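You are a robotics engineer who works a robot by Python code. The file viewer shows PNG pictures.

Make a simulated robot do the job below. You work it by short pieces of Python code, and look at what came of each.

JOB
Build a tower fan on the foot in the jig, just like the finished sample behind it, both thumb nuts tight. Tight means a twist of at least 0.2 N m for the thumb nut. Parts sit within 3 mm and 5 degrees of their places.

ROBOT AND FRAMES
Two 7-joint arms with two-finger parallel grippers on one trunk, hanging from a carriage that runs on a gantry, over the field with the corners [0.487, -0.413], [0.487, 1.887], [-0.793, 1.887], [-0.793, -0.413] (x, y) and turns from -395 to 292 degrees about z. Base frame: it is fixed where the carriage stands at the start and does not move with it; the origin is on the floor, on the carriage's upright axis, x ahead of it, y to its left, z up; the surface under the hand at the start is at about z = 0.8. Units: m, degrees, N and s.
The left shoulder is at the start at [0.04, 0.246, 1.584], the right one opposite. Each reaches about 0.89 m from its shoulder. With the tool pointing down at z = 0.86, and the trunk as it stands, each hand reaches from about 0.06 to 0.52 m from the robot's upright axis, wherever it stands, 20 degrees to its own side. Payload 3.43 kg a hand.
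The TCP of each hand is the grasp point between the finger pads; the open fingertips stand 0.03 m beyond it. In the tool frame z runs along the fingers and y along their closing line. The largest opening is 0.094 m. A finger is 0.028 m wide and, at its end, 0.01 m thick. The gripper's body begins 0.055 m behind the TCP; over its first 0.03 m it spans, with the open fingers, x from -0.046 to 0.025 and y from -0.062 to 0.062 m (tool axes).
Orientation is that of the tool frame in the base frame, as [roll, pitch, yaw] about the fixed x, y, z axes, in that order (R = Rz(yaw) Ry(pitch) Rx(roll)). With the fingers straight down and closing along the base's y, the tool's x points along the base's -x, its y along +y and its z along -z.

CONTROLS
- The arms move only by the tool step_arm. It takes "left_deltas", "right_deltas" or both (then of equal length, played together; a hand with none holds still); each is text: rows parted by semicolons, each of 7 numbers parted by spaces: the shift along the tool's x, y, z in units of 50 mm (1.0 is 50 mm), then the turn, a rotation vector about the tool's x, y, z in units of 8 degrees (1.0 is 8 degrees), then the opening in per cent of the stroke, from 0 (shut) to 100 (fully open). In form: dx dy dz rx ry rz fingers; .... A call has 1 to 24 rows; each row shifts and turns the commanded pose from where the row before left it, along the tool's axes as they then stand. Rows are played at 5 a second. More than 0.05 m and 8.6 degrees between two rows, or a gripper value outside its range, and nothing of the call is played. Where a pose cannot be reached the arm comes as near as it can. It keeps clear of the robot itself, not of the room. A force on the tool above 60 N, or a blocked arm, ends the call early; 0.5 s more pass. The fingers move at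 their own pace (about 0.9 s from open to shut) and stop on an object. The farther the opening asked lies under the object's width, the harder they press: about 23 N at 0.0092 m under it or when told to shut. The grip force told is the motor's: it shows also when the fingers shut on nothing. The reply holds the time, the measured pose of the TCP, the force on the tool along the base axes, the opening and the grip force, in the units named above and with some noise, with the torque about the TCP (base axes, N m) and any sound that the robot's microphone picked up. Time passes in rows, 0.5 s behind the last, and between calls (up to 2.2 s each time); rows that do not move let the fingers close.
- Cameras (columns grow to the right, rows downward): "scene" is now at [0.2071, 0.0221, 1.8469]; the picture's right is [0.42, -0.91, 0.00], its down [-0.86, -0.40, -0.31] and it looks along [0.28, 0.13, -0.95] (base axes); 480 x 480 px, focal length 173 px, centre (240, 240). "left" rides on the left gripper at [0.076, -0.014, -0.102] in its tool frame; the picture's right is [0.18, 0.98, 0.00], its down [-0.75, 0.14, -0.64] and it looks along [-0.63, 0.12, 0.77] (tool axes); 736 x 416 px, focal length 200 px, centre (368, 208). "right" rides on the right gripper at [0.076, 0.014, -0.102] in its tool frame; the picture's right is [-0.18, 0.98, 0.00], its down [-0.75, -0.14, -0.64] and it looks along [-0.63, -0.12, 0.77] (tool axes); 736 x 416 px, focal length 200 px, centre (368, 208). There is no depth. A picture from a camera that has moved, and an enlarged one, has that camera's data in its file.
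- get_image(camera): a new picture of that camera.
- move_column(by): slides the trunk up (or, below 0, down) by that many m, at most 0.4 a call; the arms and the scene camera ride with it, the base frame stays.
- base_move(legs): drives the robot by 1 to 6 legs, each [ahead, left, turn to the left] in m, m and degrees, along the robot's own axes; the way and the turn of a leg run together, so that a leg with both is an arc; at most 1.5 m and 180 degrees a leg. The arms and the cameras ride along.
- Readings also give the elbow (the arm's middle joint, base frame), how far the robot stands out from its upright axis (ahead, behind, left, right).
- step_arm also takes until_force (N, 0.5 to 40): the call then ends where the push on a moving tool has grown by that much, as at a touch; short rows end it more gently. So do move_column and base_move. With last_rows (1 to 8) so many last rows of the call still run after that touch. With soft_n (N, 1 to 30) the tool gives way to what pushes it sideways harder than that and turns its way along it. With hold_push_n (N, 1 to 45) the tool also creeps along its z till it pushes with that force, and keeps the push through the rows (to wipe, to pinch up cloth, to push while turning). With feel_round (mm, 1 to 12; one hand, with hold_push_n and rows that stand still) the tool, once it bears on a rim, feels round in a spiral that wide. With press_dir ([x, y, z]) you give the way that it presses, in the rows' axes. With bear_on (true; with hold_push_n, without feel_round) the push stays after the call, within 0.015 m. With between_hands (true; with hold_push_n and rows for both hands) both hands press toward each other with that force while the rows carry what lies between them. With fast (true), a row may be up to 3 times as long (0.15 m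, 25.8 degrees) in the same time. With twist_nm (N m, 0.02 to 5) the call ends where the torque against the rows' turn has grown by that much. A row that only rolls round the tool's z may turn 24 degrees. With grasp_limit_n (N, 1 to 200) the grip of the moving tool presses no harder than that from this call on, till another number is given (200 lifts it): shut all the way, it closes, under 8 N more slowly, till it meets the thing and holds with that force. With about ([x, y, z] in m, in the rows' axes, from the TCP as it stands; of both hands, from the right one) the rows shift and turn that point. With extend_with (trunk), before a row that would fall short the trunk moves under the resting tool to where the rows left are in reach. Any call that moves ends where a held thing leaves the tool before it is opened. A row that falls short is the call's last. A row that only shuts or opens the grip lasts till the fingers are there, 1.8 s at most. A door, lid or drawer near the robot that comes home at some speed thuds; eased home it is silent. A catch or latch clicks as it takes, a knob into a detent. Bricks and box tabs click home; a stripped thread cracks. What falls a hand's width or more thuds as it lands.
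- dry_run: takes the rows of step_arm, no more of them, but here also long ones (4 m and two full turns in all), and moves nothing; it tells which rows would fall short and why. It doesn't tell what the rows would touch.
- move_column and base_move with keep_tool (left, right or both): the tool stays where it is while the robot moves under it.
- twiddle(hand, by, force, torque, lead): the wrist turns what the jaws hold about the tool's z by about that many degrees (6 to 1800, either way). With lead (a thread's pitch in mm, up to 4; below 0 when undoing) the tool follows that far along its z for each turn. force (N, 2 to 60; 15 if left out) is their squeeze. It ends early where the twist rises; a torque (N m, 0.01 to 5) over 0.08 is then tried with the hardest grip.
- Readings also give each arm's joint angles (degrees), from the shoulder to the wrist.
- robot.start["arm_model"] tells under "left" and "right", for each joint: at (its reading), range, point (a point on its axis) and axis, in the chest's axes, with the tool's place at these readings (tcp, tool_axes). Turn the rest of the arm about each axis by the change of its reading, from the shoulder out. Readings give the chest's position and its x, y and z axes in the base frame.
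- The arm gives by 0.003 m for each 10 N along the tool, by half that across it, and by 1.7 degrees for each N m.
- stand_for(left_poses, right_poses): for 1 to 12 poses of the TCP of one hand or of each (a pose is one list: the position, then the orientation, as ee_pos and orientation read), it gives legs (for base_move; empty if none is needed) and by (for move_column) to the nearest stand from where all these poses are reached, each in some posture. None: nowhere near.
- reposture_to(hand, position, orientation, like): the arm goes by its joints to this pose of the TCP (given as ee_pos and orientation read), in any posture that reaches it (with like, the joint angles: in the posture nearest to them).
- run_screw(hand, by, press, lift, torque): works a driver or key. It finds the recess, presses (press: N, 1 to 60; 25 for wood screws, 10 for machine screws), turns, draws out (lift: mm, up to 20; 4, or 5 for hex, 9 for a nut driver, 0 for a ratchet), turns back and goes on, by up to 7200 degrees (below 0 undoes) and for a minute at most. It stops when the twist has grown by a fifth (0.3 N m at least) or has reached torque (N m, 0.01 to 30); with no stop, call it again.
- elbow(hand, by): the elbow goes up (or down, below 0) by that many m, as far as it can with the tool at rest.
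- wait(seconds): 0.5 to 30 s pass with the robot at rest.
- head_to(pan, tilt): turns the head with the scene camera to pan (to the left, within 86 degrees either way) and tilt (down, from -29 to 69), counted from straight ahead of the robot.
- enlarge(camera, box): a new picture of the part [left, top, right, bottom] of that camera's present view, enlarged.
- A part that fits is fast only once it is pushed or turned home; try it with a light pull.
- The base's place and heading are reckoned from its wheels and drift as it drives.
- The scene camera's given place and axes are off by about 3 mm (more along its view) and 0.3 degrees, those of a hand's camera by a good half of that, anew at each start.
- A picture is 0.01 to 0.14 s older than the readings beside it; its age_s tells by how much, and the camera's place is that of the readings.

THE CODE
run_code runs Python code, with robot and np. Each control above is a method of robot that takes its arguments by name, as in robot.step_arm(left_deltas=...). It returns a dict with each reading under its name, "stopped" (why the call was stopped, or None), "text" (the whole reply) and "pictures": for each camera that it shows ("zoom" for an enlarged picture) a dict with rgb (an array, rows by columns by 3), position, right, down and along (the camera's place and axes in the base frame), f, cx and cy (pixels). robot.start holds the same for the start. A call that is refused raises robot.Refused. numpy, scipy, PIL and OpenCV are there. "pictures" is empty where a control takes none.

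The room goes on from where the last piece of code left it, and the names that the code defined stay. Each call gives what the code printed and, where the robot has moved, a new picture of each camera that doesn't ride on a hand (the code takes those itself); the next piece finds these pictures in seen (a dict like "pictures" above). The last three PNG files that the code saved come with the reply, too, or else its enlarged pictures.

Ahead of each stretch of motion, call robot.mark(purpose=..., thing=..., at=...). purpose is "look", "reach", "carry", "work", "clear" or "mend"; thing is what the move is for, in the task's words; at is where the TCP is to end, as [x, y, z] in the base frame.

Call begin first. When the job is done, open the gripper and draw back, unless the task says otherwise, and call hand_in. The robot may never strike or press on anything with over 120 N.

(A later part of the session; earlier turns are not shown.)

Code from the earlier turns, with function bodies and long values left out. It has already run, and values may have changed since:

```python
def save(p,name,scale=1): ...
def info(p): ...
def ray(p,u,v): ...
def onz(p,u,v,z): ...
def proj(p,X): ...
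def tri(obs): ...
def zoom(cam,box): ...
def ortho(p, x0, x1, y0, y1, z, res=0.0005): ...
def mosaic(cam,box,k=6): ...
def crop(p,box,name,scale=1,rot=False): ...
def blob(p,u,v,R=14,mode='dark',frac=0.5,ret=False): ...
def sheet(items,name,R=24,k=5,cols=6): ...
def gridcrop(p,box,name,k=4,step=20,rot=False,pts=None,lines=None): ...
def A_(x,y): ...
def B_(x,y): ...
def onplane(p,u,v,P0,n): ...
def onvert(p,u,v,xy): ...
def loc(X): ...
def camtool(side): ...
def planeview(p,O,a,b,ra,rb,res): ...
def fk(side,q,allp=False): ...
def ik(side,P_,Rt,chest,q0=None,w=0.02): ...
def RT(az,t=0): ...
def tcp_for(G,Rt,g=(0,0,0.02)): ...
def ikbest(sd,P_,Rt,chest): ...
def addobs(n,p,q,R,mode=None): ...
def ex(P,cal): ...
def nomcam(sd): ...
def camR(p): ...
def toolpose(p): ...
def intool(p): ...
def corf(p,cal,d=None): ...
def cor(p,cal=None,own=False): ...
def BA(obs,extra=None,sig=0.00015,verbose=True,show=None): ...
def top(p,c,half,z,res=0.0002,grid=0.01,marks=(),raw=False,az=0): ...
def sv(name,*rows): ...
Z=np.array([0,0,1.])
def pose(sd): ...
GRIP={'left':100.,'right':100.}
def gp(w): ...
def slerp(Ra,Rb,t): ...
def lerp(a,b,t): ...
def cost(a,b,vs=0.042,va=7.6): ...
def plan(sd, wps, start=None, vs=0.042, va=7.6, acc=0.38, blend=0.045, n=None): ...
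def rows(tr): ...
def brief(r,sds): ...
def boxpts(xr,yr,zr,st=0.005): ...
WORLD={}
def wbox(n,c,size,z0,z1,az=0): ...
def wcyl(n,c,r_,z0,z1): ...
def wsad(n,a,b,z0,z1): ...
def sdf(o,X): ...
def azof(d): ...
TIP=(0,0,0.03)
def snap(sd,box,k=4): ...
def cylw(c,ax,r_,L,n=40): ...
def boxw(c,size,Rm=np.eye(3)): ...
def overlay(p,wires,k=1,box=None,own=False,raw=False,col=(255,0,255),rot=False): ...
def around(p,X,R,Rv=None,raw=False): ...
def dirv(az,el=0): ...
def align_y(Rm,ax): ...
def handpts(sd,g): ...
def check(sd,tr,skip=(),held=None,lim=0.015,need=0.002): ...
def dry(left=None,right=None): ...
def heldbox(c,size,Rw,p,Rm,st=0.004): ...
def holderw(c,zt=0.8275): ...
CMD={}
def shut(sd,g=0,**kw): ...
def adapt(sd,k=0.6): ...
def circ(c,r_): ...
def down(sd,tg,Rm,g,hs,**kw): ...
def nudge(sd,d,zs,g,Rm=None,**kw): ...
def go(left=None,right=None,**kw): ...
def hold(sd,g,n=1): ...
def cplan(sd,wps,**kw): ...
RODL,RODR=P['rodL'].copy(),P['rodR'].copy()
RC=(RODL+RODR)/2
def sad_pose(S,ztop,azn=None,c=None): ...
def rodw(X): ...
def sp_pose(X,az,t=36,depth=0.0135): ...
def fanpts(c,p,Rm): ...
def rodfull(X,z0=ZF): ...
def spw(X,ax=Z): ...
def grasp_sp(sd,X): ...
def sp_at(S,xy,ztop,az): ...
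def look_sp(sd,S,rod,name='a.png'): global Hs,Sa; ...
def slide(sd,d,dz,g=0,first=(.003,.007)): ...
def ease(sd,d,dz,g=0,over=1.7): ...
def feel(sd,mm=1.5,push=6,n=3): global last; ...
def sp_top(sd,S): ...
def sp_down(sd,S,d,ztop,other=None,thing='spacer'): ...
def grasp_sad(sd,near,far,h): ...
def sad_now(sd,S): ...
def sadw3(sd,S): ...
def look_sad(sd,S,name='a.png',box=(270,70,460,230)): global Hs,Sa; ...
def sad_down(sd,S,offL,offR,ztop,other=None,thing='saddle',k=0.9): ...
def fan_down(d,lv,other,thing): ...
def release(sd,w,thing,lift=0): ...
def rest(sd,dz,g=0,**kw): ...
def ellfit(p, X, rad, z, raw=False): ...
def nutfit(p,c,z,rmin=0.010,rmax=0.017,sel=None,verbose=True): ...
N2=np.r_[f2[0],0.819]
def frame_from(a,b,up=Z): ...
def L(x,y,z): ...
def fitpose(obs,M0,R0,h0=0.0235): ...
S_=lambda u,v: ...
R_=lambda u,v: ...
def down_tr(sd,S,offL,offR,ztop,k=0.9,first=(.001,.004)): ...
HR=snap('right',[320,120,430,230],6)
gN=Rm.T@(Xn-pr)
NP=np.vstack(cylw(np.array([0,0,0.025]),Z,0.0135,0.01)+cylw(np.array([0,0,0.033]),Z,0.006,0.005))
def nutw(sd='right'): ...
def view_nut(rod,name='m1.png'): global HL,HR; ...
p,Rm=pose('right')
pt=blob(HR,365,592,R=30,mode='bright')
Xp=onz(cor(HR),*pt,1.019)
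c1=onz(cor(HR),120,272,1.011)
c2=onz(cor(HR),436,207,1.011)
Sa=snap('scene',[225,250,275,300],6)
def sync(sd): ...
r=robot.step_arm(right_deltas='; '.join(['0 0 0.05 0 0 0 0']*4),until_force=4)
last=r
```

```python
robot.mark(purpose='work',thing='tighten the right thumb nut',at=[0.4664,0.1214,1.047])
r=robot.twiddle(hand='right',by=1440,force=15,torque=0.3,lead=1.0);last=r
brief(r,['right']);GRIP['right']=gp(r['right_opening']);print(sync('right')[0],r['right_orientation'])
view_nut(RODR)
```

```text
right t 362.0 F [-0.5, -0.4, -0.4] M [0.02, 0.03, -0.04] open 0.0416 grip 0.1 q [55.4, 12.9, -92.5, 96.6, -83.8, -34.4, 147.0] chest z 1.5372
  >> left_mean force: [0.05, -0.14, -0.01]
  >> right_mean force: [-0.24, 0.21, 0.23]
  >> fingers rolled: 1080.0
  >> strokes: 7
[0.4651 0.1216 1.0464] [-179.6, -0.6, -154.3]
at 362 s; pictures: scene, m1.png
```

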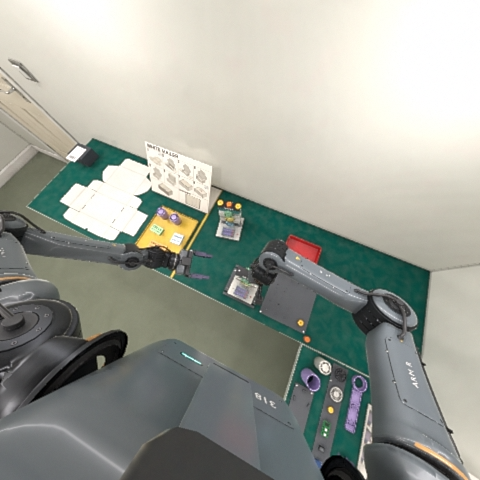

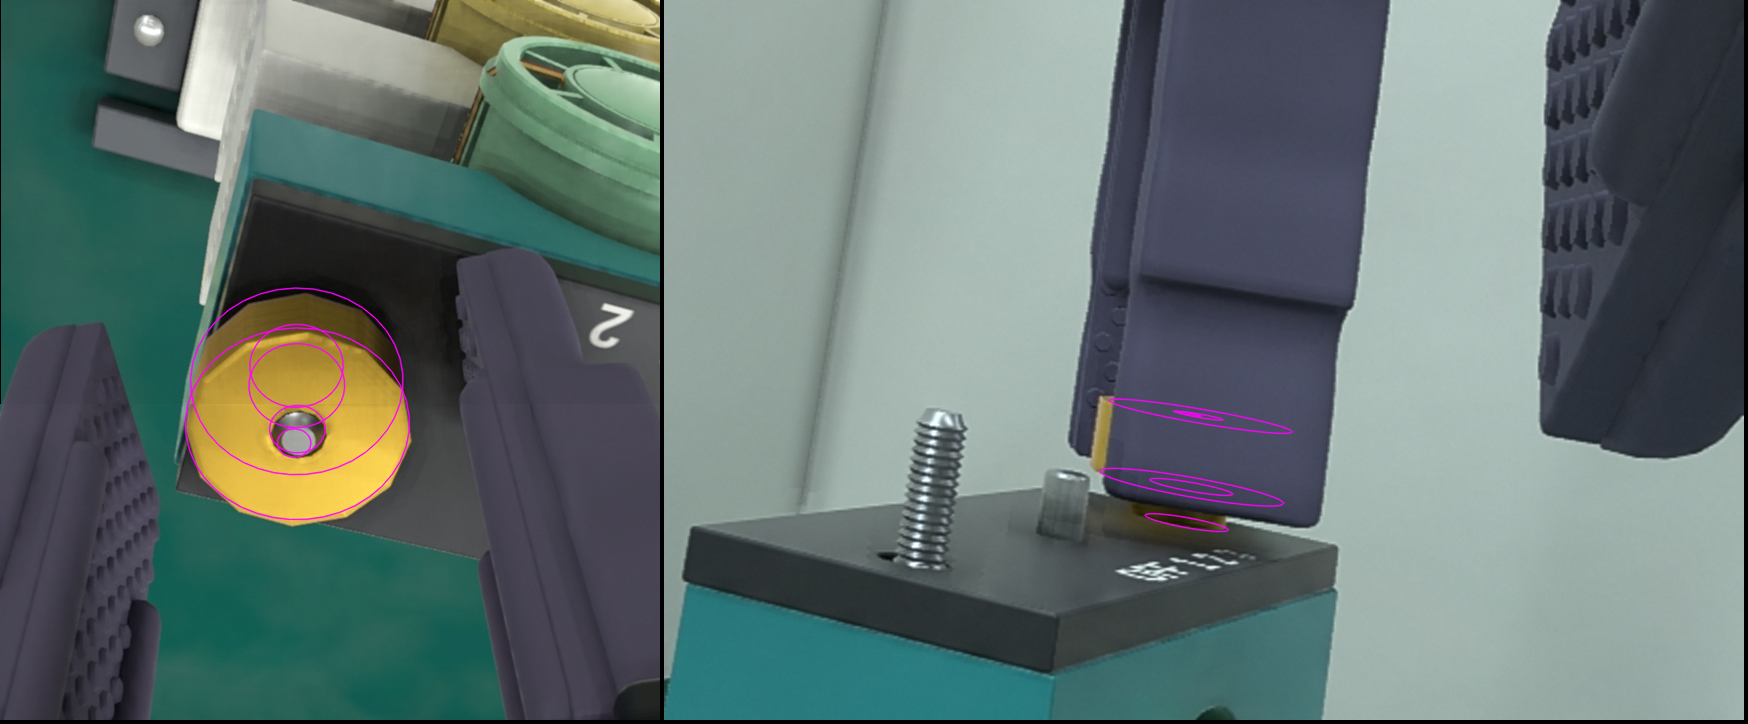

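```python
print(r['text']);print(r['stopped']);print([k for k in r.keys()])
```

```text
time_s: 362.0
left_ee_pos: [0.4142, 0.3558, 1.0679]
left_orientation: [179.6, 61.7, 108.7]
left_ft_force: [0.2, 0.8, 0.1]
left_mean force: [0.05, -0.14, -0.01]
left_moment: [-0.03, 0.0, 0.0]
left_opening: 0.0792
left_grasp_force: 0.1
left_joint angles: [43.3, 76.1, -113.6, 113.3, 11.4, 19.9, 33.7]
left_elbow: [0.25, 0.6966, 1.4482]
right_ee_pos: [0.4662, 0.1213, 1.0453]
right_orientation: [-179.6, -0.6, -154.3]
right_ft_force: [-0.5, -0.4, -0.4]
right_mean force: [-0.24, 0.21, 0.23]
right_moment: [0.02, 0.03, -0.04]
right_opening: 0.0416
right_grasp_force: 0.1
right_joint angles: [55.4, 12.9, -92.5, 96.6, -83.8, -34.4, 147.0]
right_elbow: [0.4649, -0.1588, 1.3427]
trunk travel left (down, up): [-0.69, 0.091]
robot x, y, heading: [0.1509, 0.1302, -0.0]
stands out: [0.421, 0.094, 0.642, 0.349]
chest position: [0.1484, 0.1325, 1.5372]
chest axes: [[1.0, 0.0001, 0.0], [-0.0001, 1.0, 0.0], [0.0, 0.0, 1.0]]
head pan, tilt: [25.1, 71.7]
fingers rolled: 1080.0
strokes: 7
None
['stopped', 'text', 'time_s', 'left_ee_pos', 'left_orientation', 'left_ft_force', 'left_mean force', 'left_moment', 'left_opening', 'left_grasp_force', 'left_joint angles', 'left_elbow', 'right_ee_pos', 'right_orientation', 'right_ft_force', 'right_mean force', 'right_moment', 'right_opening', 'right_grasp_force', 'right_joint angles', 'right_elbow', 'trunk travel left (down, up)', 'robot x, y, heading', 'stands out', 'chest position', 'chest axes', 'head pan, tilt', 'fingers rolled', 'strokes', 'pictures']
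at 362 s; pictures: none, as the robot has not moved
```

```python
robot.mark(purpose='work',thing='tighten the right thumb nut',at=[0.4664,0.1214,1.046])
r=robot.twiddle(hand='right',by=540,force=20,torque=0.3,lead=1.0);last=r
brief(r,['right']);GRIP['right']=gp(r['right_opening']);print(sync('right')[0],r['right_orientation'])
view_nut(RODR)
```

```text
right t 403.3 F [0.2, 0.5, 0.3] M [0.04, 0.03, -0.01] open 0.0416 grip 0.0 q [64.0, 11.7, -103.3, 98.3, -75.5, -27.7, 24.5] chest z 1.5372
  >> left_mean force: [0.34, -0.1, 0.11]
  >> right_mean force: [0.16, 0.11, 0.11]
  >> fingers rolled: 363.0
  >> strokes: 5
  >> stopped: it turns too hard, or the strokes slip, at about 0.22 N m
  STOPPED it turns too hard, or the strokes slip, at about 0.22 N m
[0.4671 0.1209 1.0466] [179.5, 0.0, -28.2]
at 403 s; pictures: scene, m1.png
```

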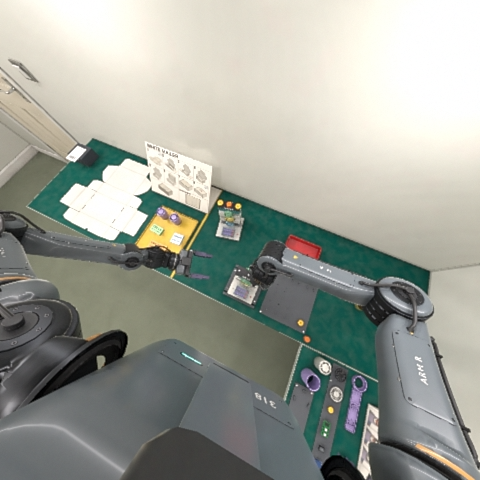

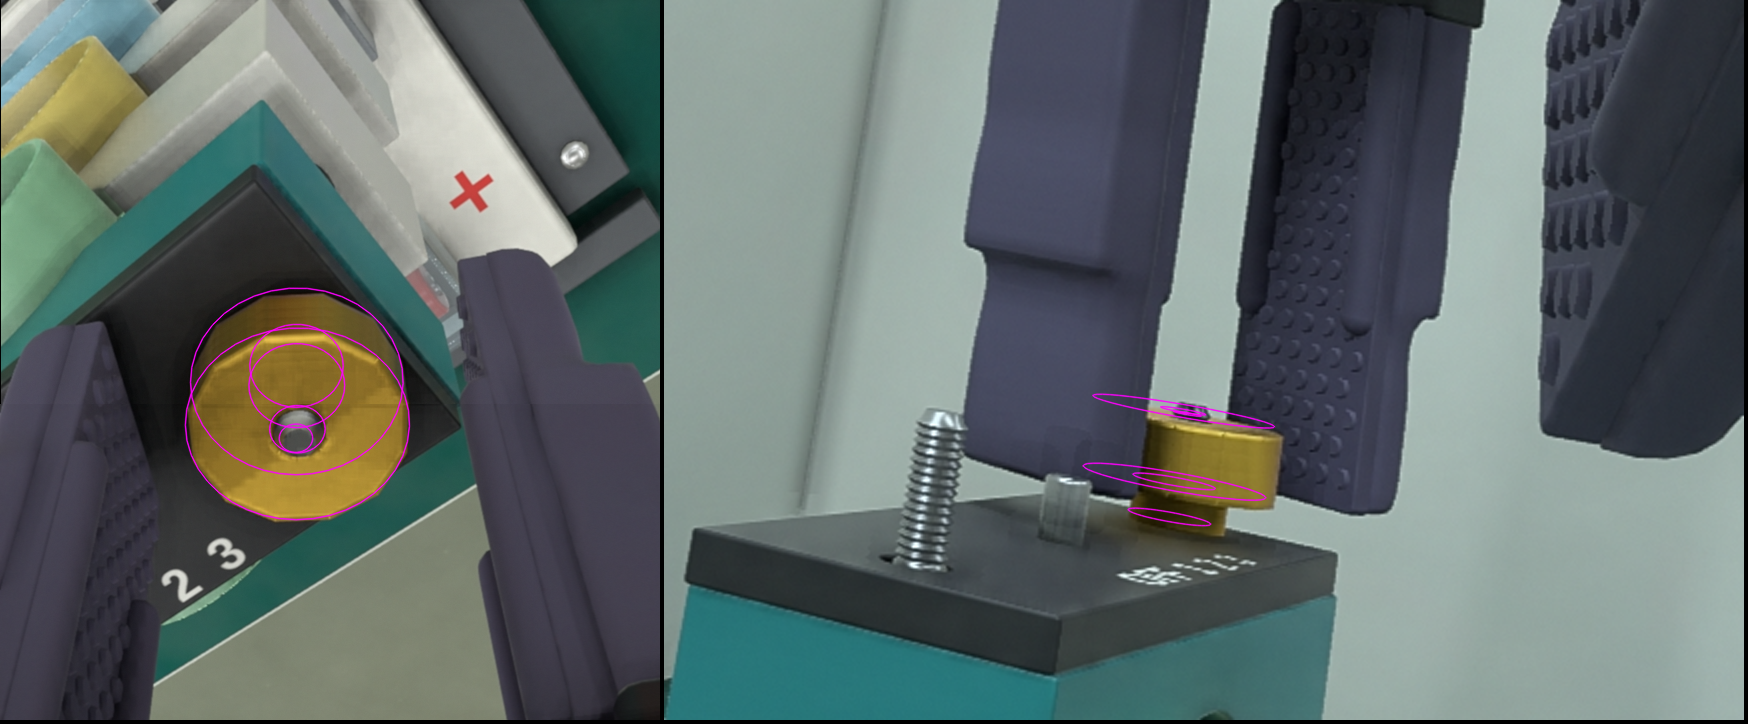

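```python
def nut_angle(rod,z=1.0255):
    p,Rm=pose('right');az=azof(Rm[:,0]);H=snap('right',[335,150,405,210],6)
    c0=(p+Rm@[0,0,0.0205])
    c,r_,fl=nutfit(H,c0,z,sel=lambda t:np.abs((t-az)%360-180)<70)
    print('tool az',round(az,1),'mod30',round(az%30,1),'nut in tool',np.round(Rm.T@(np.r_[c,z]-p)*1000,1));return az,fl,Rm.T@(np.r_[c,z]-p)
az,fl,d=nut_angle(RODR)
print(last['right_joint angles'])
```

```text
centre [0.4665 0.1209] r 13.15 amp 0.181 flat normal az mod 30 23.8 n 137 sd 0.037
tool az -28.3 mod30 1.7 nut in tool [-0.5  0.1 21.1]
[64.0, 11.7, -103.3, 98.3, -75.5, -27.7, 24.5]
at 403 s; pictures: 1758_zoom.png
```

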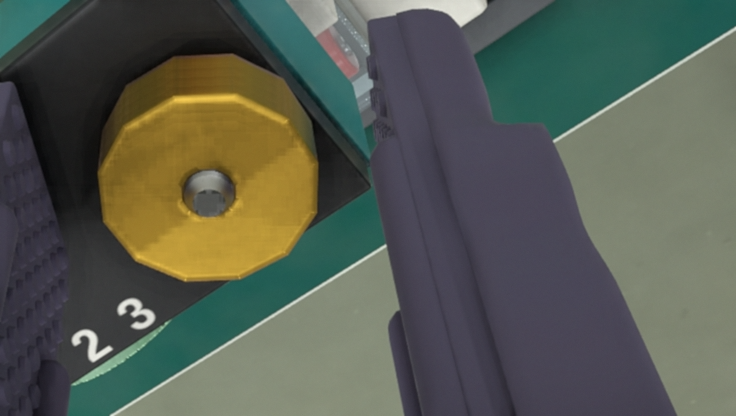

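```python
robot.mark(purpose='work',thing='tighten the right thumb nut',at=[0.4664,0.1214,1.044])
r=robot.step_arm(right_deltas='-0.006 0 0.04 0 0 0.99 34; 0 0 0 0 0 0 0; 0 0 0 0 0 0 0',grasp_limit_n=200);last=r;GRIP['right']=0
brief(r,['right']);print(r['right_orientation'])
r=robot.step_arm(right_deltas='; '.join(['0 0 0 0 0 0.4 0']*12),twist_nm=0.28);last=r
brief(r,['right']);print(r['right_orientation']);sync('right')
az,fl,d=nut_angle(RODR)
```

```text
right t 404.4 F [0.1, -0.1, -0.3] M [-0.01, -0.02, -0.02] open 0.025 grip 22.8 q [65.6, 11.2, -105.6, 98.4, -73.6, -26.5, 32.8] chest z 1.537
  >> left_mean force: [0.17, 0.18, 0.0]
  >> right_mean force: [0.74, 0.21, -0.03]
  >> right joints allow a turn about the tool's z of: [140.0, -230.0]
[179.6, -0.2, -36.0]
right t 408.4 F [-0.3, -0.5, 0.9] M [0.01, 0.02, 0.2] open 0.025 grip 22.3 q [68.1, 10.3, -108.6, 98.8, -71.4, -24.4, 72.2] chest z 1.5365
  >> right joints allow a turn about the tool's z of: [100.0, -260.0]
[179.6, -0.5, -74.1]
centre [0.4665 0.1229] r 11.43 amp 0.143 flat normal az mod 30 19.9 n 132 sd 0.163
tool az -74.2 mod30 15.8 nut in tool [-1.6  0.  18.1]
at 409 s; pictures: scene, 1764_zoom.png
```

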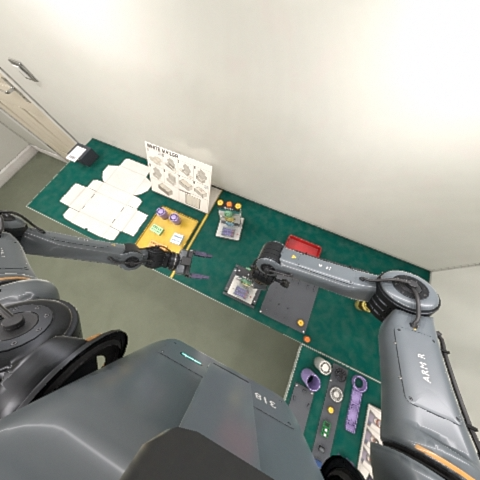

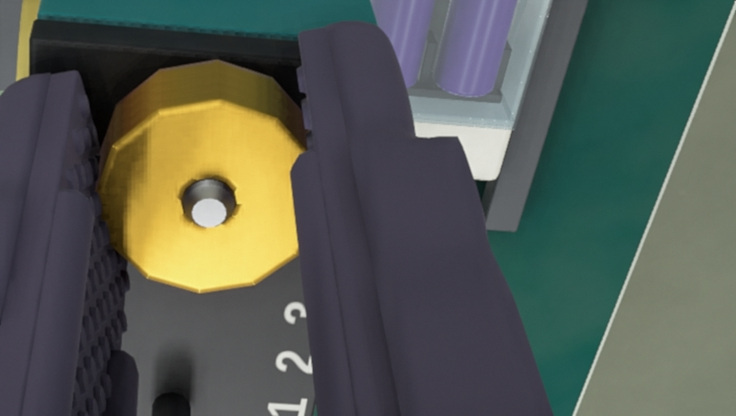

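```python
r=robot.step_arm(right_deltas='; '.join(['0 0 0 0 0 0.47 0']*12),twist_nm=0.1);last=r
brief(r,['right']);print(r['right_orientation']);sync('right')
def nut_angle(rod,z=1.025):
    p,Rm=pose('right');az=azof(Rm[:,0]);H=snap('right',[335,150,405,210],6)
    c0=p+Rm@[0,0,p[2]-z]
    c,r_,fl=nutfit(H,c0,z,rmin=0.0118,rmax=0.0148,sel=lambda t:np.abs((t-az)%360-180)<55)
    print('tool az',round(az,1),'mod30',round(az%30,1),'nut in tool',np.round(Rm.T@(np.r_[c,z]-p)*1000,1))
    sv('m2.png',[top(H,c0,0.016,z,res=0.00006,grid=0.016,az=az)]);return az,fl,Rm.T@(np.r_[c,z]-p)
az,fl,d=nut_angle(RODR)
```

```text
right t 409.3 F [0.1, 0.2, 0.0] M [0.01, -0.03, 0.01] open 0.0246 grip 22.6 q [67.7, 10.5, -108.1, 98.8, -71.7, -24.7, 73.5] chest z 1.5365
  >> right joints allow a turn about the tool's z of: [100.0, -270.0]
  >> stopped in row 2 (right hand): the torque grew by the amount asked; the commanded pose is now the measured one
  STOPPED stopped in row 2 (right hand): the torque grew by the amount asked; the commanded pose is now the measured one
[179.6, -0.4, -75.5]
centre [0.4655 0.1259] r 11.83 amp 0.152 flat normal az mod 30 8.2 n 110 sd 0.783
tool az -75.5 mod30 14.5 nut in tool [-5.3 -0.3 18.4]
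at 410 s; pictures: scene, m2.png
```

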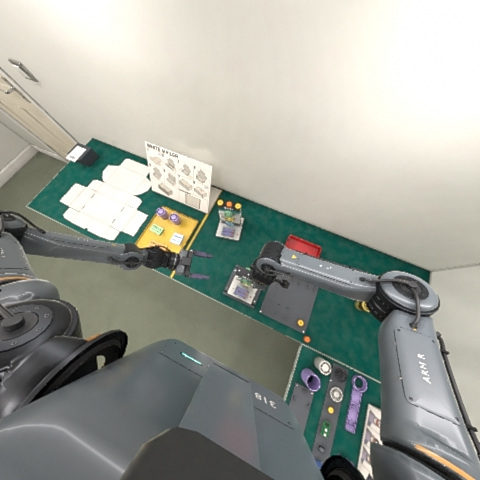

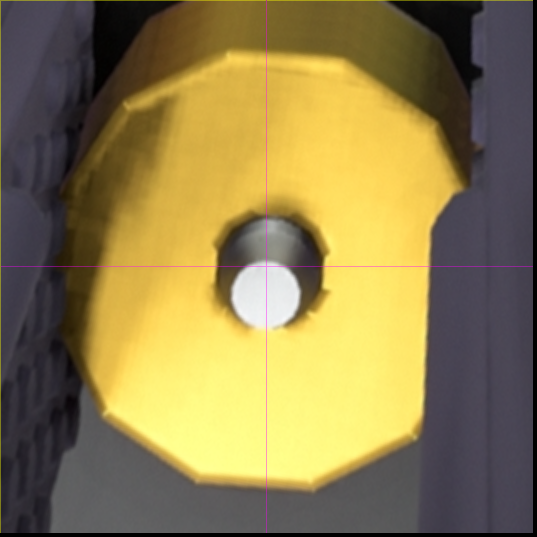

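```python
r=robot.step_arm(right_deltas='; '.join(['0 0 0 0 0 0.52 0']*18),twist_nm=0.28);last=r
brief(r,['right']);print(r['right_orientation']);sync('right')
az,fl,d=nut_angle(RODR)
```

```text
right t 410.9 F [-0.4, -0.3, 0.0] M [0.03, -0.03, 0.04] open 0.025 grip 22.8 q [67.1, 10.7, -107.5, 98.6, -72.0, -25.3, 76.9] chest z 1.5379
  >> right joints allow a turn about the tool's z of: [100.0, -270.0]
  >> stopped in row 3 (right hand): the torque grew by the amount asked; the commanded pose is now the measured one
  STOPPED stopped in row 3 (right hand): the torque grew by the amount asked; the commanded pose is now the measured one
[179.7, -0.4, -79.3]
centre [0.4674 0.1228] r 12.83 amp 0.246 flat normal az mod 30 20.0 n 103 sd 0.545
tool az -79.4 mod30 10.6 nut in tool [-2.  -0.8 18.4]
at 411 s; pictures: scene, m2.png
```

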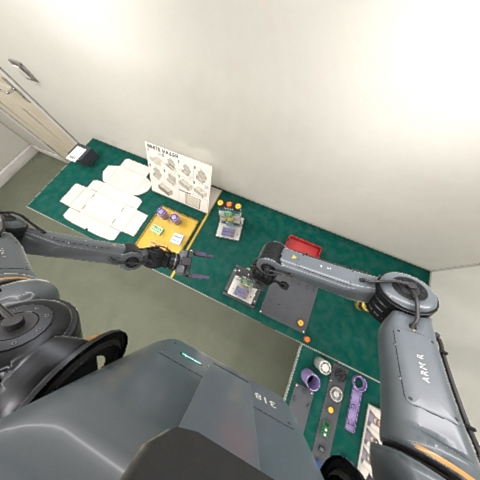

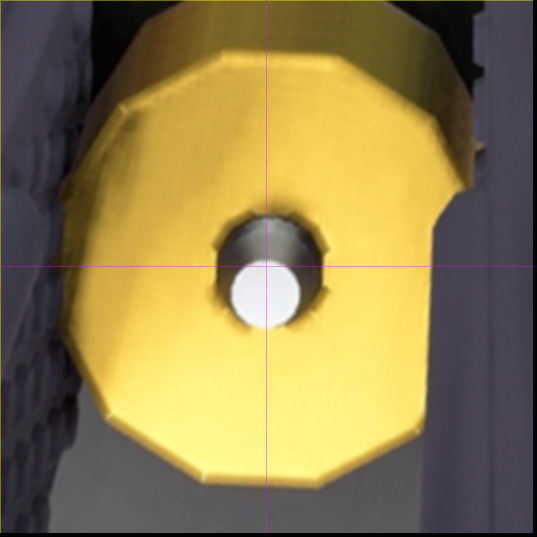

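```python
r=robot.step_arm(right_deltas='; '.join(['0 0 0 0 0 0.45 0']*16),twist_nm=0.33);last=r
brief(r,['right']);print(r['right_orientation']);sync('right')
az,fl,d=nut_angle(RODR)
view_nut(RODR)
```

```text
right t 414.6 F [-0.3, -0.6, 0.1] M [0.01, 0.02, -0.08] open 0.0246 grip 22.8 q [67.5, 10.8, -107.8, 99.1, -71.7, -25.0, 118.8] chest z 1.536
  >> right joints allow a turn about the tool's z of: [60.0, -310.0]
  >> stopped in row 14 (right hand): the torque grew by the amount asked; the commanded pose is now the measured one
  STOPPED stopped in row 14 (right hand): the torque grew by the amount asked; the commanded pose is now the measured one
[179.9, -0.3, -121.0]
centre [0.4665 0.1207] r 12.98 amp 0.179 flat normal az mod 30 8.7 n 98 sd 0.045
tool az -121.1 mod30 28.9 nut in tool [-0.5  0.1 18.2]
at 415 s; pictures: scene, m2.png, m1.png
```

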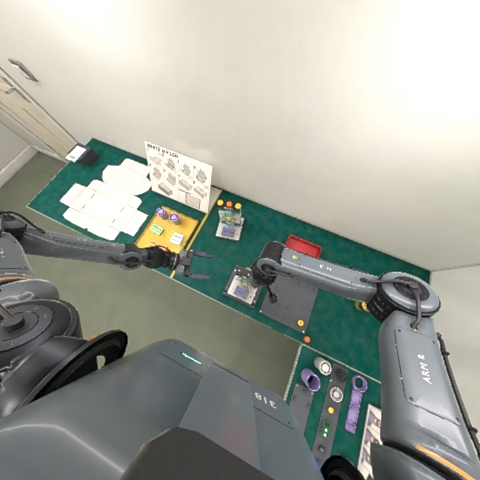

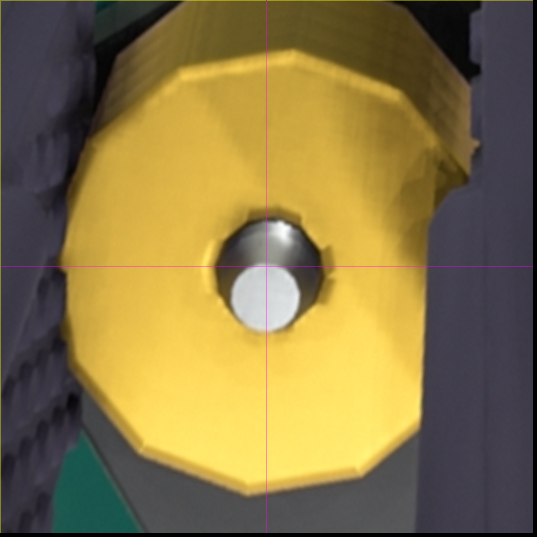

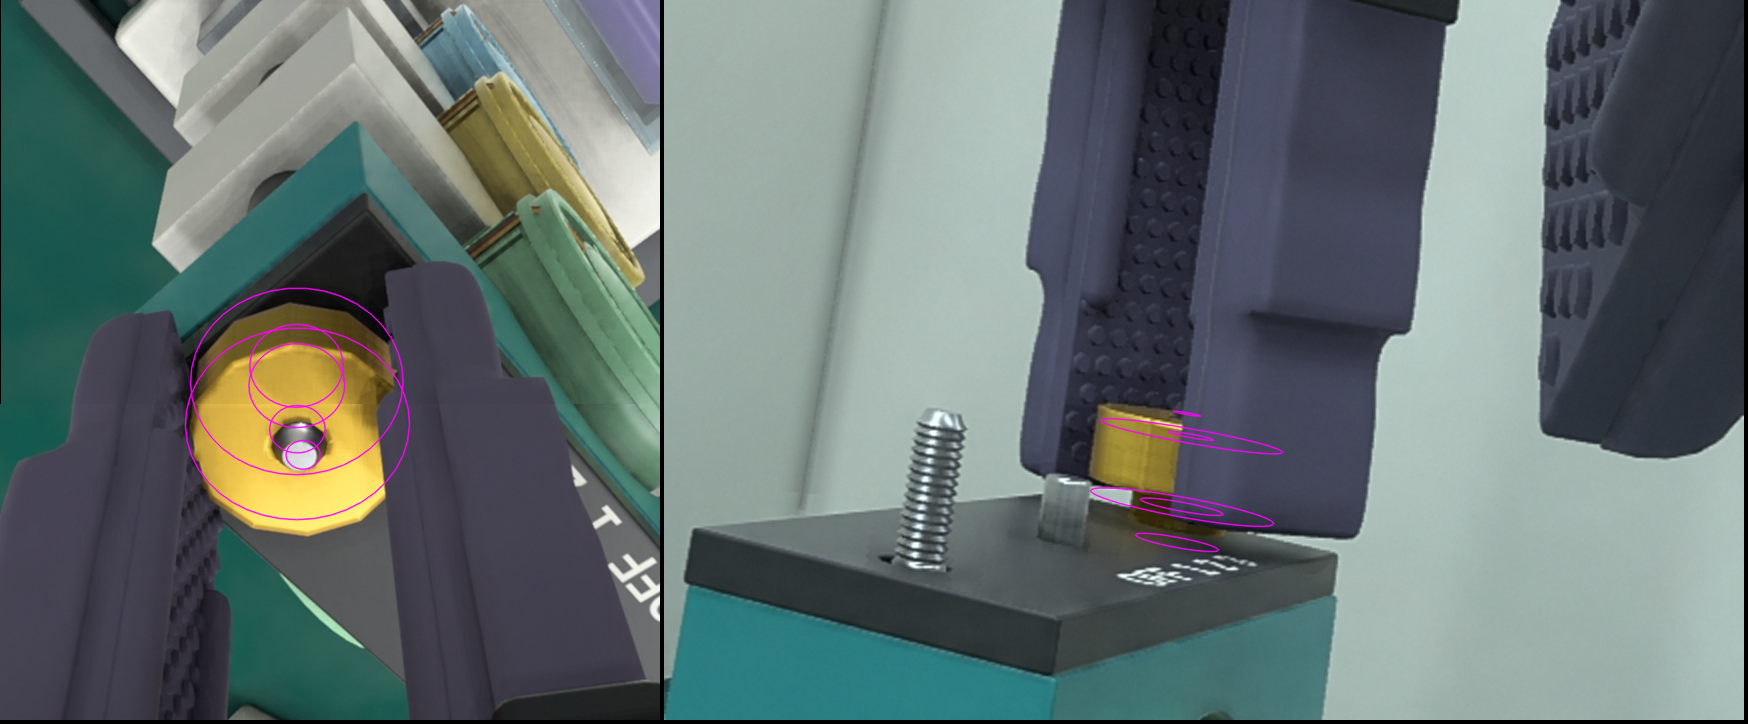

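```python
wcyl('nutR',RODR,0.0135,1.01,1.026)
c=CMD['right'];robot.mark(purpose='clear',thing='right thumb nut',at=(c[0]+[0,0,0.04]).round(3).tolist())
go(right=[c,(c[0],c[1],gp(0.040))],quiet=True)
pr,Rr=CMD['right'][:2];Rn=RT(281.1,0);gn=tcp_for(np.r_[N2[:2],0.8103],Rn,TIP)
trR=cplan('right',[(pr+[0,0,0.04],Rr,gp(0.04),0.018),(pr+[-0.02,-0.11,0.035],RT(252,0),gp(0.04),0.05),(gn+[0,0,0.09],Rn,gp(0.04),0.05),(gn,Rn,gp(0.04))])
ok=check('right',trR) and dry(right=trR)
if ok:
    robot.mark(purpose='reach',thing='second thumb nut',at=gn.round(3).tolist())
    r=go(right=trR)
    HR=snap('right',[320,120,430,230],6)
    pr,Rm=pose('right');Xn,rn=ellfit(HR,N2,0.0033,0.819);d=Rm.T@(Xn-pr);print(d,Xn)
    sv('m1.png',[overlay(HR,cylw(N2-[0,0,0.005],Z,0.0133,0.01)+circ(N2,0.003)),top(HR,Xn,0.016,0.819,res=0.00006,grid=0.016,az=azof(Rm[:,0]))])
```

```text
right 14 rows; near: finger-tower 2mm@0, finger-n2 5mm@13, finger-nutR 6mm@0, finger-plate 6mm@14, finger-table 10mm@14
every row is in reach
right t 418.5 F [-0.2, -0.1, 0.3] M [-0.01, 0.0, 0.0] open 0.0404 grip 0.1 q [47.8, 44.6, -124.3, 88.0, -23.0, -26.8, 24.9] chest z 1.5342
  >> right joints allow a turn about the tool's z of: [300.0, -210.0]
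  at [ 0.383  -0.1707  0.8398] err mm [-1.  -1.7 -0.5] deg [-0.14  0.17  0.21] rows 14
[-0.0004  0.0011  0.0208] [ 0.3818 -0.1706  0.819 ]
at 419 s; pictures: scene, m1.png
```

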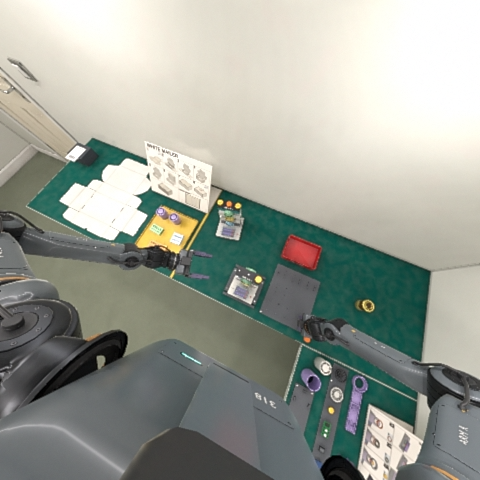

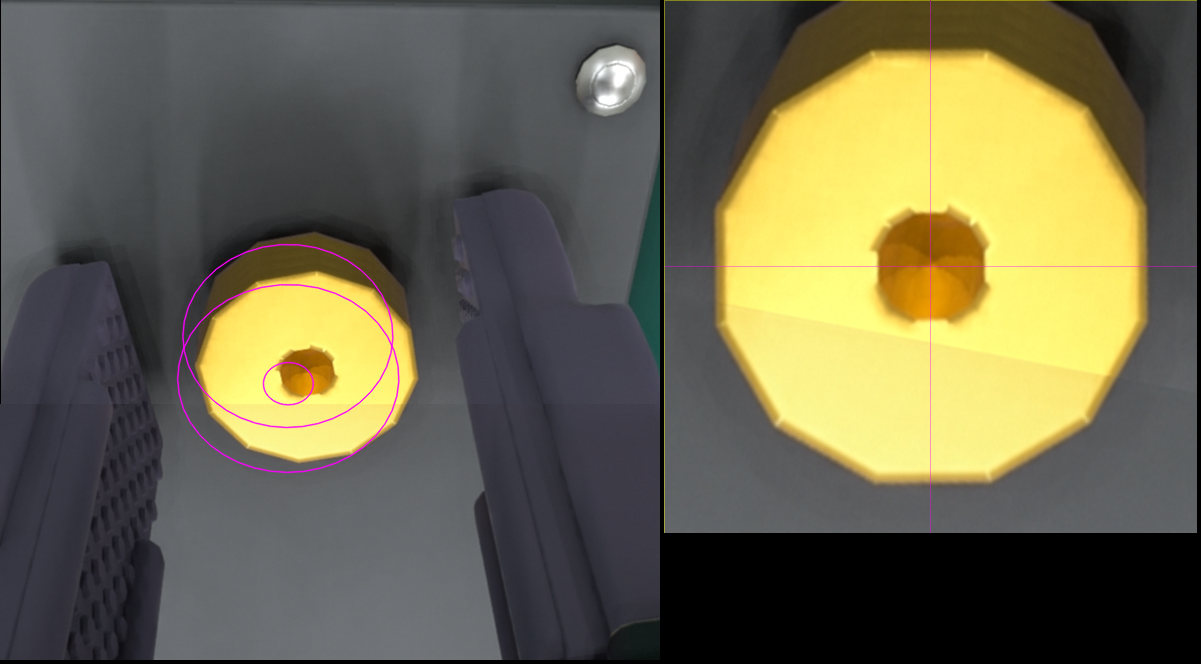

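```python
c=CMD['right'];pq=c[0]+c[1]@[-0.0002,0.0006,0]
r=go(right=[c,(pq,c[1],gp(0.03)),(pq,c[1],0),(pq,c[1],0)],grasp_limit_n=200)
HR=snap('right',[320,120,430,230],6)
pr,Rm=pose('right');Xn,rn=ellfit(HR,Xn,0.0033,0.819);gN=Rm.T@(Xn-pr);print(gN)
WORLD.pop('n2',None)
pr=CMD['right'][0];Rn2=RT(281.1,0);hvL=np.r_[RODL[:2],1.090]-np.r_[(Rn2@gN)[:2],0]
trR=cplan('right',[(pr+[0,0.02,0.16],Rn2,0,0.06),(hvL+[-0.01,-0.18,0.035],Rn2,0,0.07),(hvL+[0,0,0.025],Rn2,0,0.02),(hvL,Rn2,0)])
ok=abs(r['right_opening']-0.0255)<0.0015 and check('right',trR,held=NP) and dry(right=trR)
if ok:
    robot.mark(purpose='carry',thing='second thumb nut',at=hvL.round(3).tolist())
    r=go(right=trR)
    view_nut(RODL)
    p,Rm=pose('right');tipm,_=ellfit(HR,np.r_[RODL[:2],1.026],0.002,1.026);print('tip',tipm,'nut',p+Rm@gN)
```

```text
right t 419.9 F [-0.2, 1.0, -0.2] M [0.0, -0.02, -0.02] open 0.0249 grip 23.2 q [47.6, 44.5, -124.3, 87.9, -22.9, -26.9, 24.8] chest z 1.5341
  >> left_mean force: [-0.33, -0.08, 0.05]
  >> right_mean force: [-0.41, -0.18, 0.4]
  >> right joints allow a turn about the tool's z of: [300.0, -210.0]
  at [ 0.3835 -0.1687  0.8392] err mm [ 0.5  0.8 -0.9] deg [-0.14  0.22  0.09] rows 3
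[0.0006 0.0001 0.0203]
right 17 rows; near: finger-plate 6mm@0, finger-table 10mm@0
every row is in reach
right t 423.6 F [-0.5, 0.3, -0.6] M [0.01, -0.01, 0.01] open 0.0249 grip 23.2 q [79.1, -7.0, -112.7, 92.3, -69.2, -11.7, 88.1] chest z 1.5376
  >> right joints allow a turn about the tool's z of: [90.0, -280.0]
  at [0.4662 0.215  1.0909] err mm [-0.1  1.2  0.9] deg [-0.1  -0.03  0.11] rows 17
tip [0.4661 0.2134 1.026 ] nut [0.4662 0.2144 1.0706]
at 424 s; pictures: scene, m1.png
```

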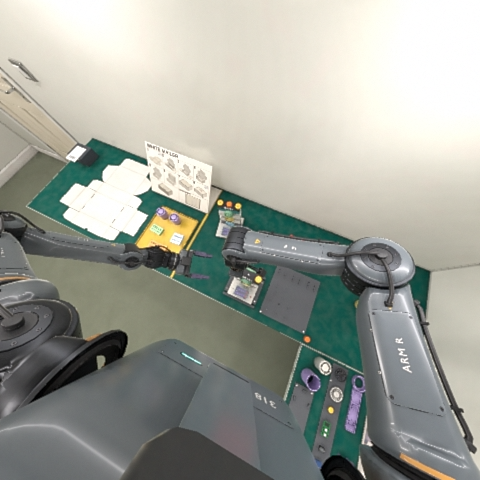

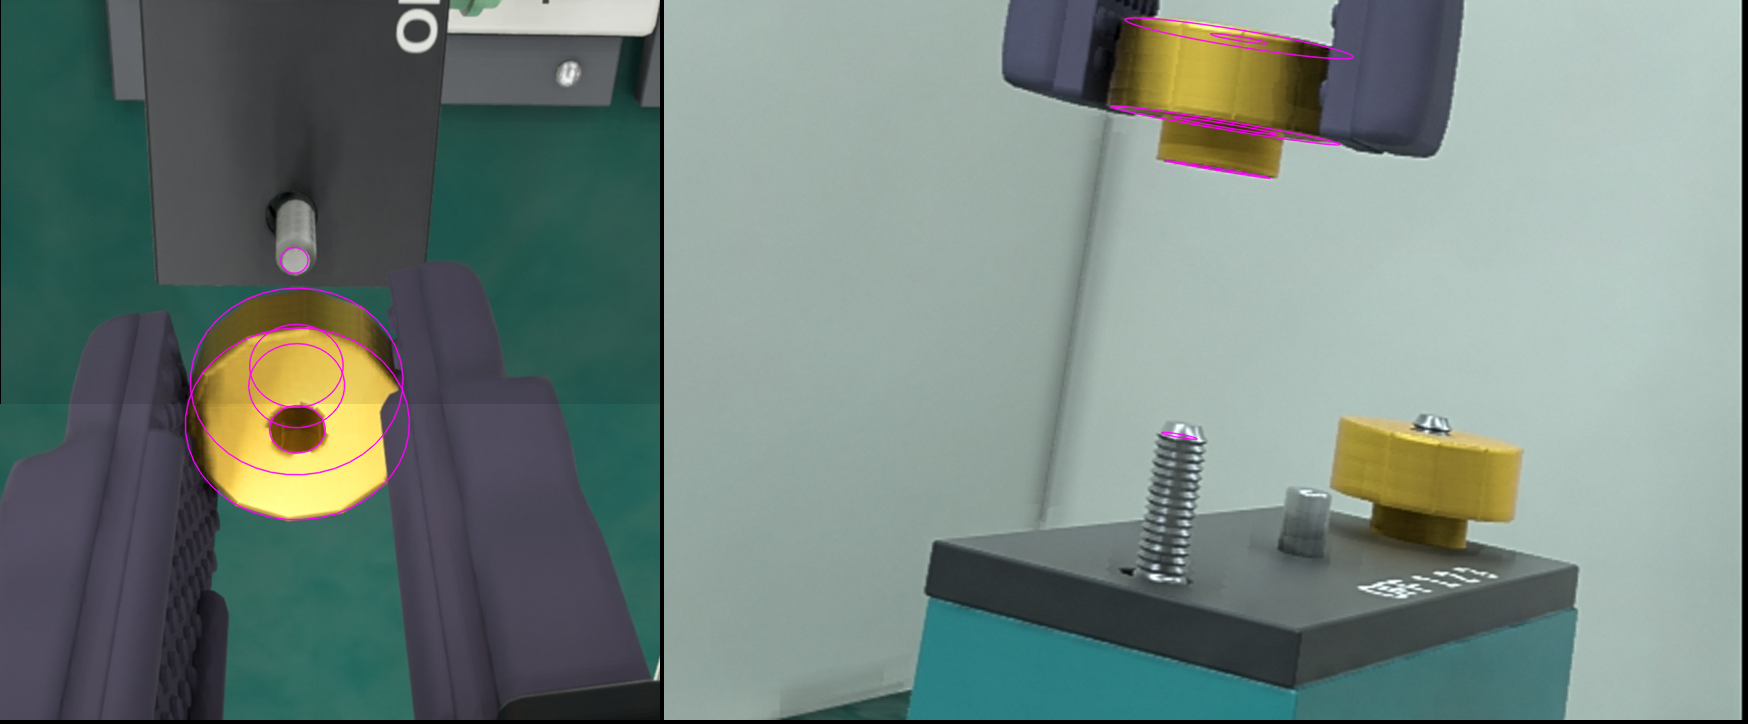

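```python
c=CMD['right'];p,_=pose('right');print(c[0],p)
b0=np.r_[c[0][:2]+[0.0002,-0.0006],p[2]]
tr=[c]+[(np.r_[b0[:2],z],Rn2,0) for z in (1.085,1.074,1.066,1.061,1.057,1.053,1.050,1.046)]
robot.mark(purpose='carry',thing='second thumb nut onto the left rod',at=[0.4664,0.2133,1.049])
r=go(right=tr,until_force=4)
view_nut(RODL)
```

```text
[0.4663 0.2143 1.0903] [0.4662 0.215  1.0909]
right t 426.3 F [0.2, -0.8, 0.2] M [-0.04, -0.04, 0.02] open 0.0241 grip 22.6 q [74.8, -7.8, -116.1, 87.1, -65.5, -13.9, 84.1] chest z 1.5376
  >> right joints allow a turn about the tool's z of: [100.0, -270.0]
  >> stopped in row 8 (right hand): the force on the tool changed by as much as was asked; the commanded pose now lies on the row's line, as far along as the tool got
  STOPPED stopped in row 8 (right hand): the force on the tool changed by as much as was asked; the commanded pose now lies on the row's line, as far along as the tool got
  at [0.4671 0.2143 1.0479] err mm [0.6 0.6 1.9] deg [-0.13 -0.21  0.17] rows 8
at 426 s; pictures: scene, m1.png
```

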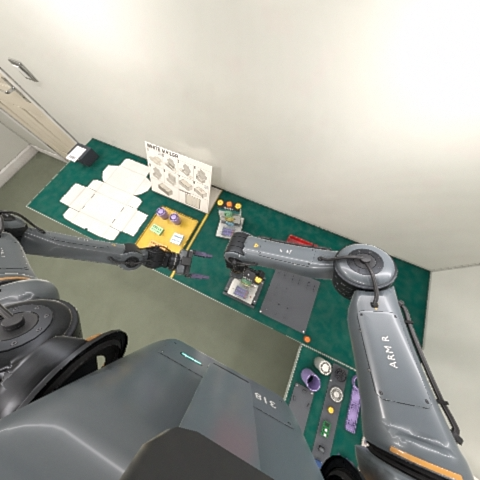

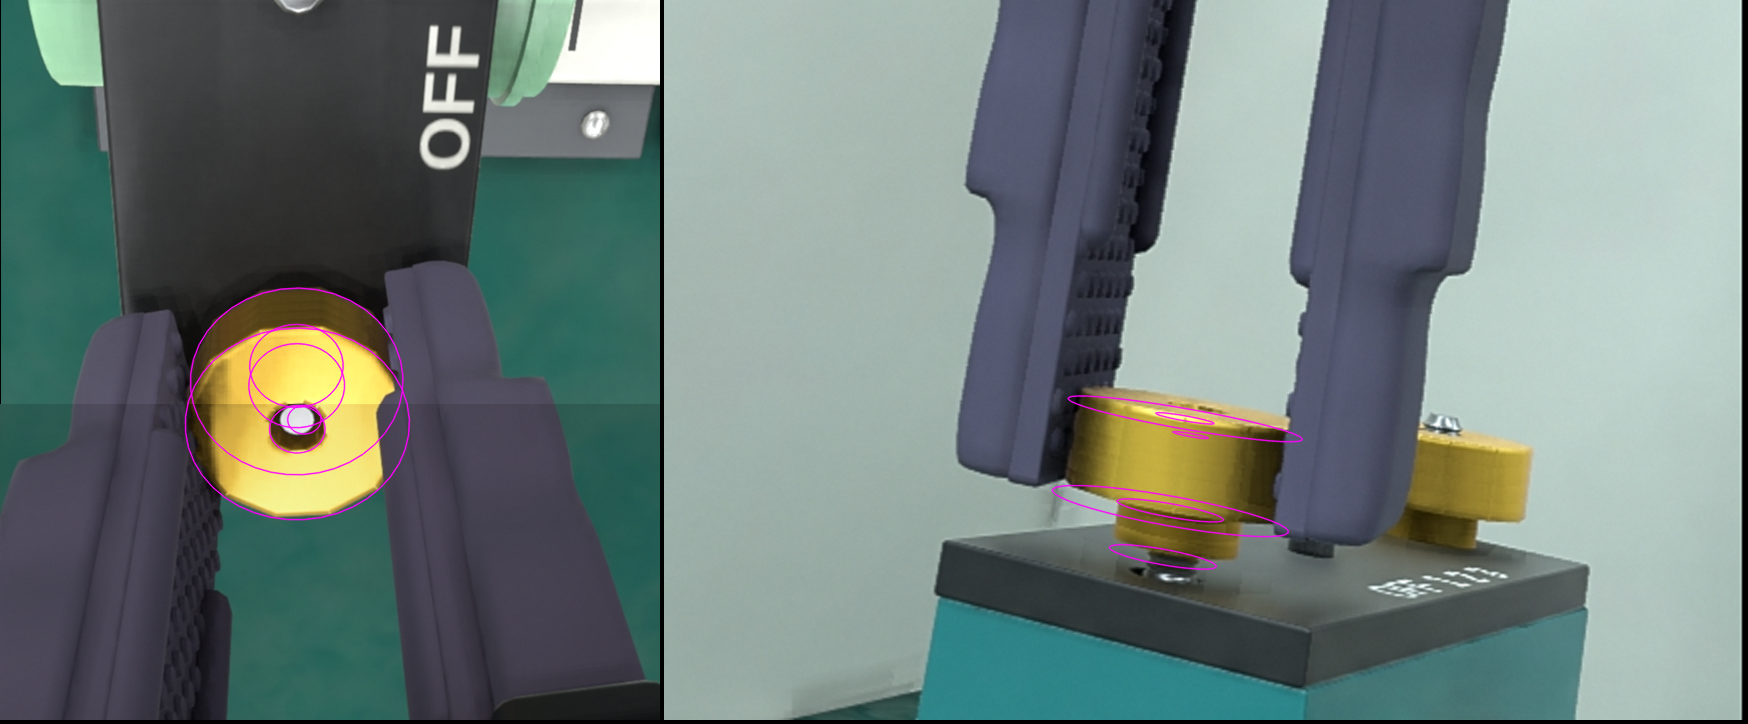

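```python
robot.mark(purpose='work',thing='tighten the left thumb nut',at=[0.4664,0.2133,1.045])
r=robot.twiddle(hand='right',by=1620,force=20,torque=0.3,lead=1.0);last=r
brief(r,['right']);GRIP['right']=gp(r['right_opening']);print(sync('right')[0],r['right_orientation'])
view_nut(RODL)
```

```text
right t 492.2 F [-0.1, 0.2, -0.4] M [0.02, 0.03, 0.05] open 0.038 grip 0.1 q [55.6, -2.5, -92.9, 81.6, -83.6, -33.9, 152.4] chest z 1.5377
  >> left_mean force: [0.2, 0.12, 0.14]
  >> right_mean force: [-0.33, 0.19, 0.12]
  >> fingers rolled: 1160.0
  >> strokes: 7
[0.465  0.2138 1.0448] [-179.7, 0.0, -159.2]
at 492 s; pictures: scene, m1.png
```

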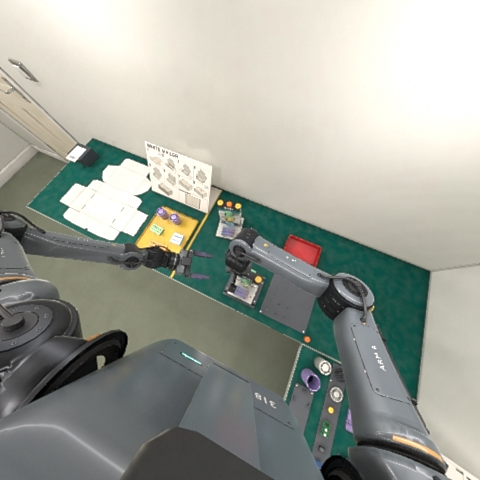

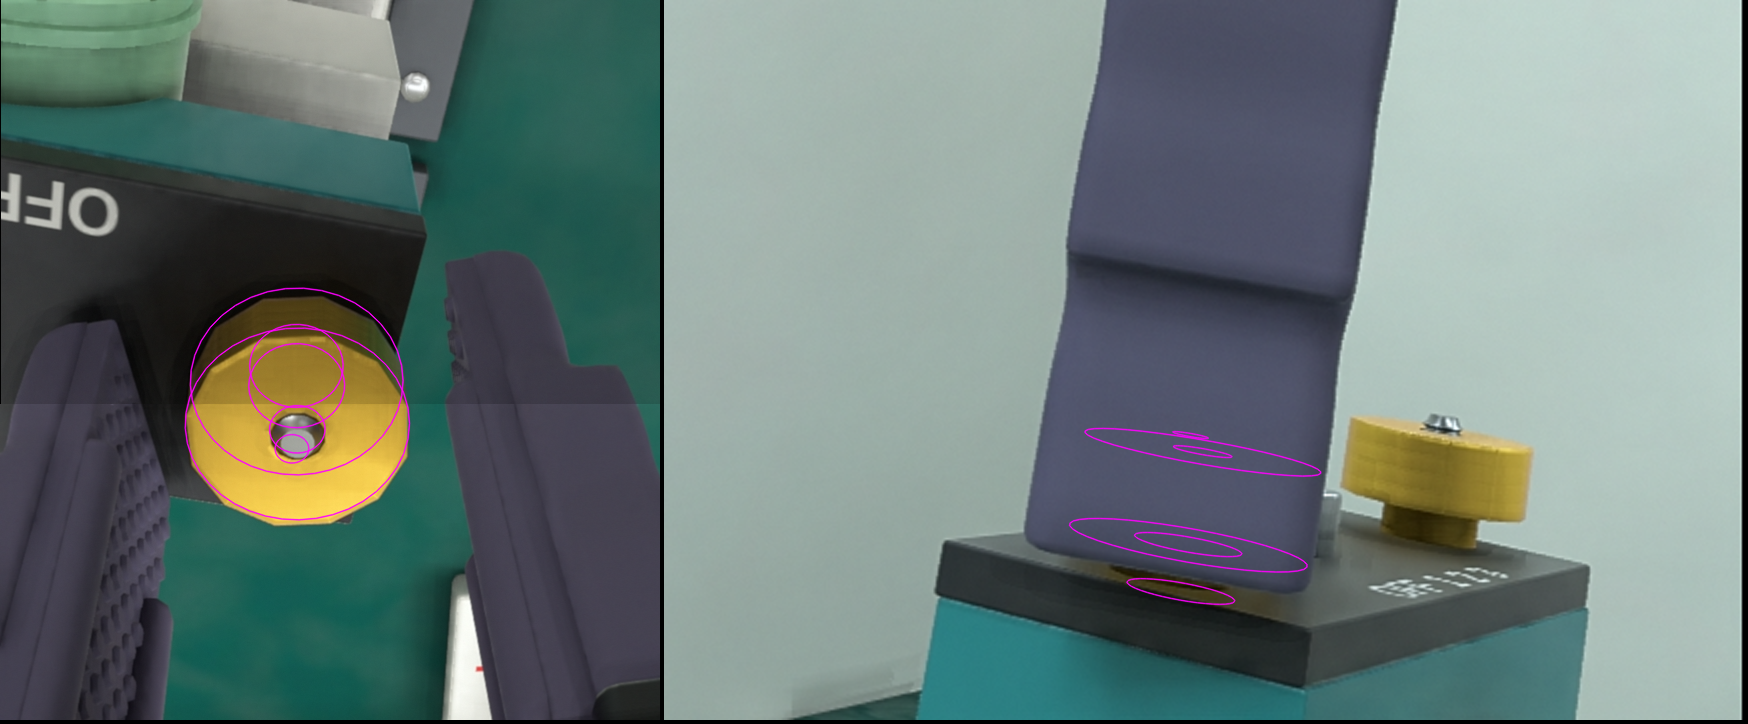

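```python
az,fl,d=nut_angle(RODL,1.0255)
back=240+((fl-az)%30);back=back if back<=262 else back-30
print(back)
n=11;rws='; '.join([f'0 0 0 0 0 {-back/n/8:.4f} 40']*n)
print(robot.dry_run(right_deltas=rws)['text'])
```

```text
centre [0.4649 0.2137] r 13.12 amp 0.177 flat normal az mod 30 13.0 n 108 sd 0.034
tool az -159.2 mod30 20.8 nut in tool [ 0.2  0.1 19.3]
232.1950396351288
every row is in reach
at 492 s; pictures: scene, m2.png
```

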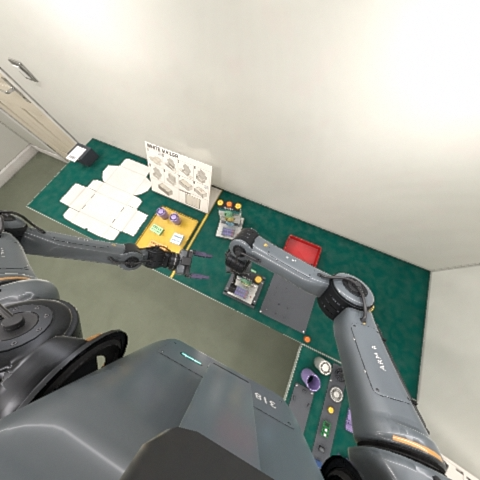

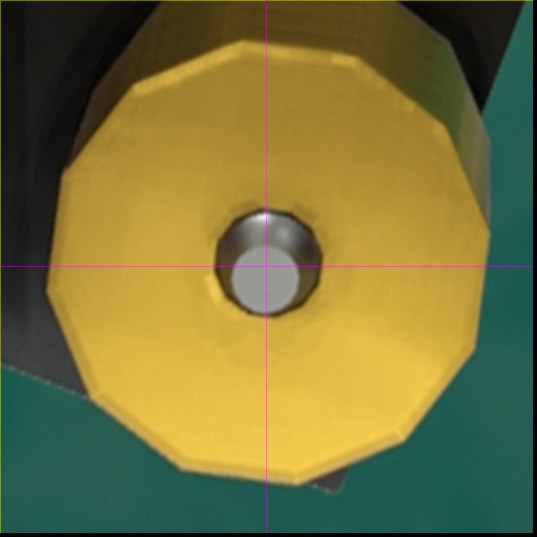

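```python
robot.mark(purpose='work',thing='tighten the left thumb nut',at=[0.4664,0.2133,1.044])
r=robot.step_arm(right_deltas=rws+'; 0 0 0.01 0 0 0 33; 0 0 0 0 0 0 0',grasp_limit_n=200);last=r;GRIP['right']=0
brief(r,['right']);print(r['right_orientation'],sync('right')[0])
r=robot.step_arm(right_deltas='; '.join(['0 0 0.0005 0 0 0.6 0']+['0 0 0.0005 0 0 1.05 0']*23),twist_nm=0.3);last=r
brief(r,['right']);print(r['right_orientation'],sync('right')[0])
az,fl,d=nut_angle(RODL)
view_nut(RODL)
```

```text
right t 495.9 F [-0.9, -0.5, 0.4] M [0.0, 0.0, 0.01] open 0.0251 grip 23.0 q [78.2, -10.1, -120.9, 87.4, -61.1, -10.5, -64.9] chest z 1.5361
  >> right joints allow a turn about the tool's z of: [250.0, -120.0]
[179.8, 0.3, 73.1] [0.466  0.2128 1.0441]
right t 501.3 F [-1.6, -2.4, -0.7] M [0.12, 0.07, 0.07] open 0.0243 grip 22.7 q [66.5, -4.8, -106.5, 84.1, -73.8, -21.7, 124.4] chest z 1.5342
  >> right joints allow a turn about the tool's z of: [50.0, -320.0]
[-179.7, -0.5, -125.1] [0.4658 0.2137 1.0449]
centre [0.4661 0.2139] r 13.04 amp 0.175 flat normal az mod 30 2.5 n 97 sd 0.049
tool az -125.1 mod30 24.9 nut in tool [-0.5  0.  19.9]
at 501 s; pictures: scene, m2.png, m1.png
```

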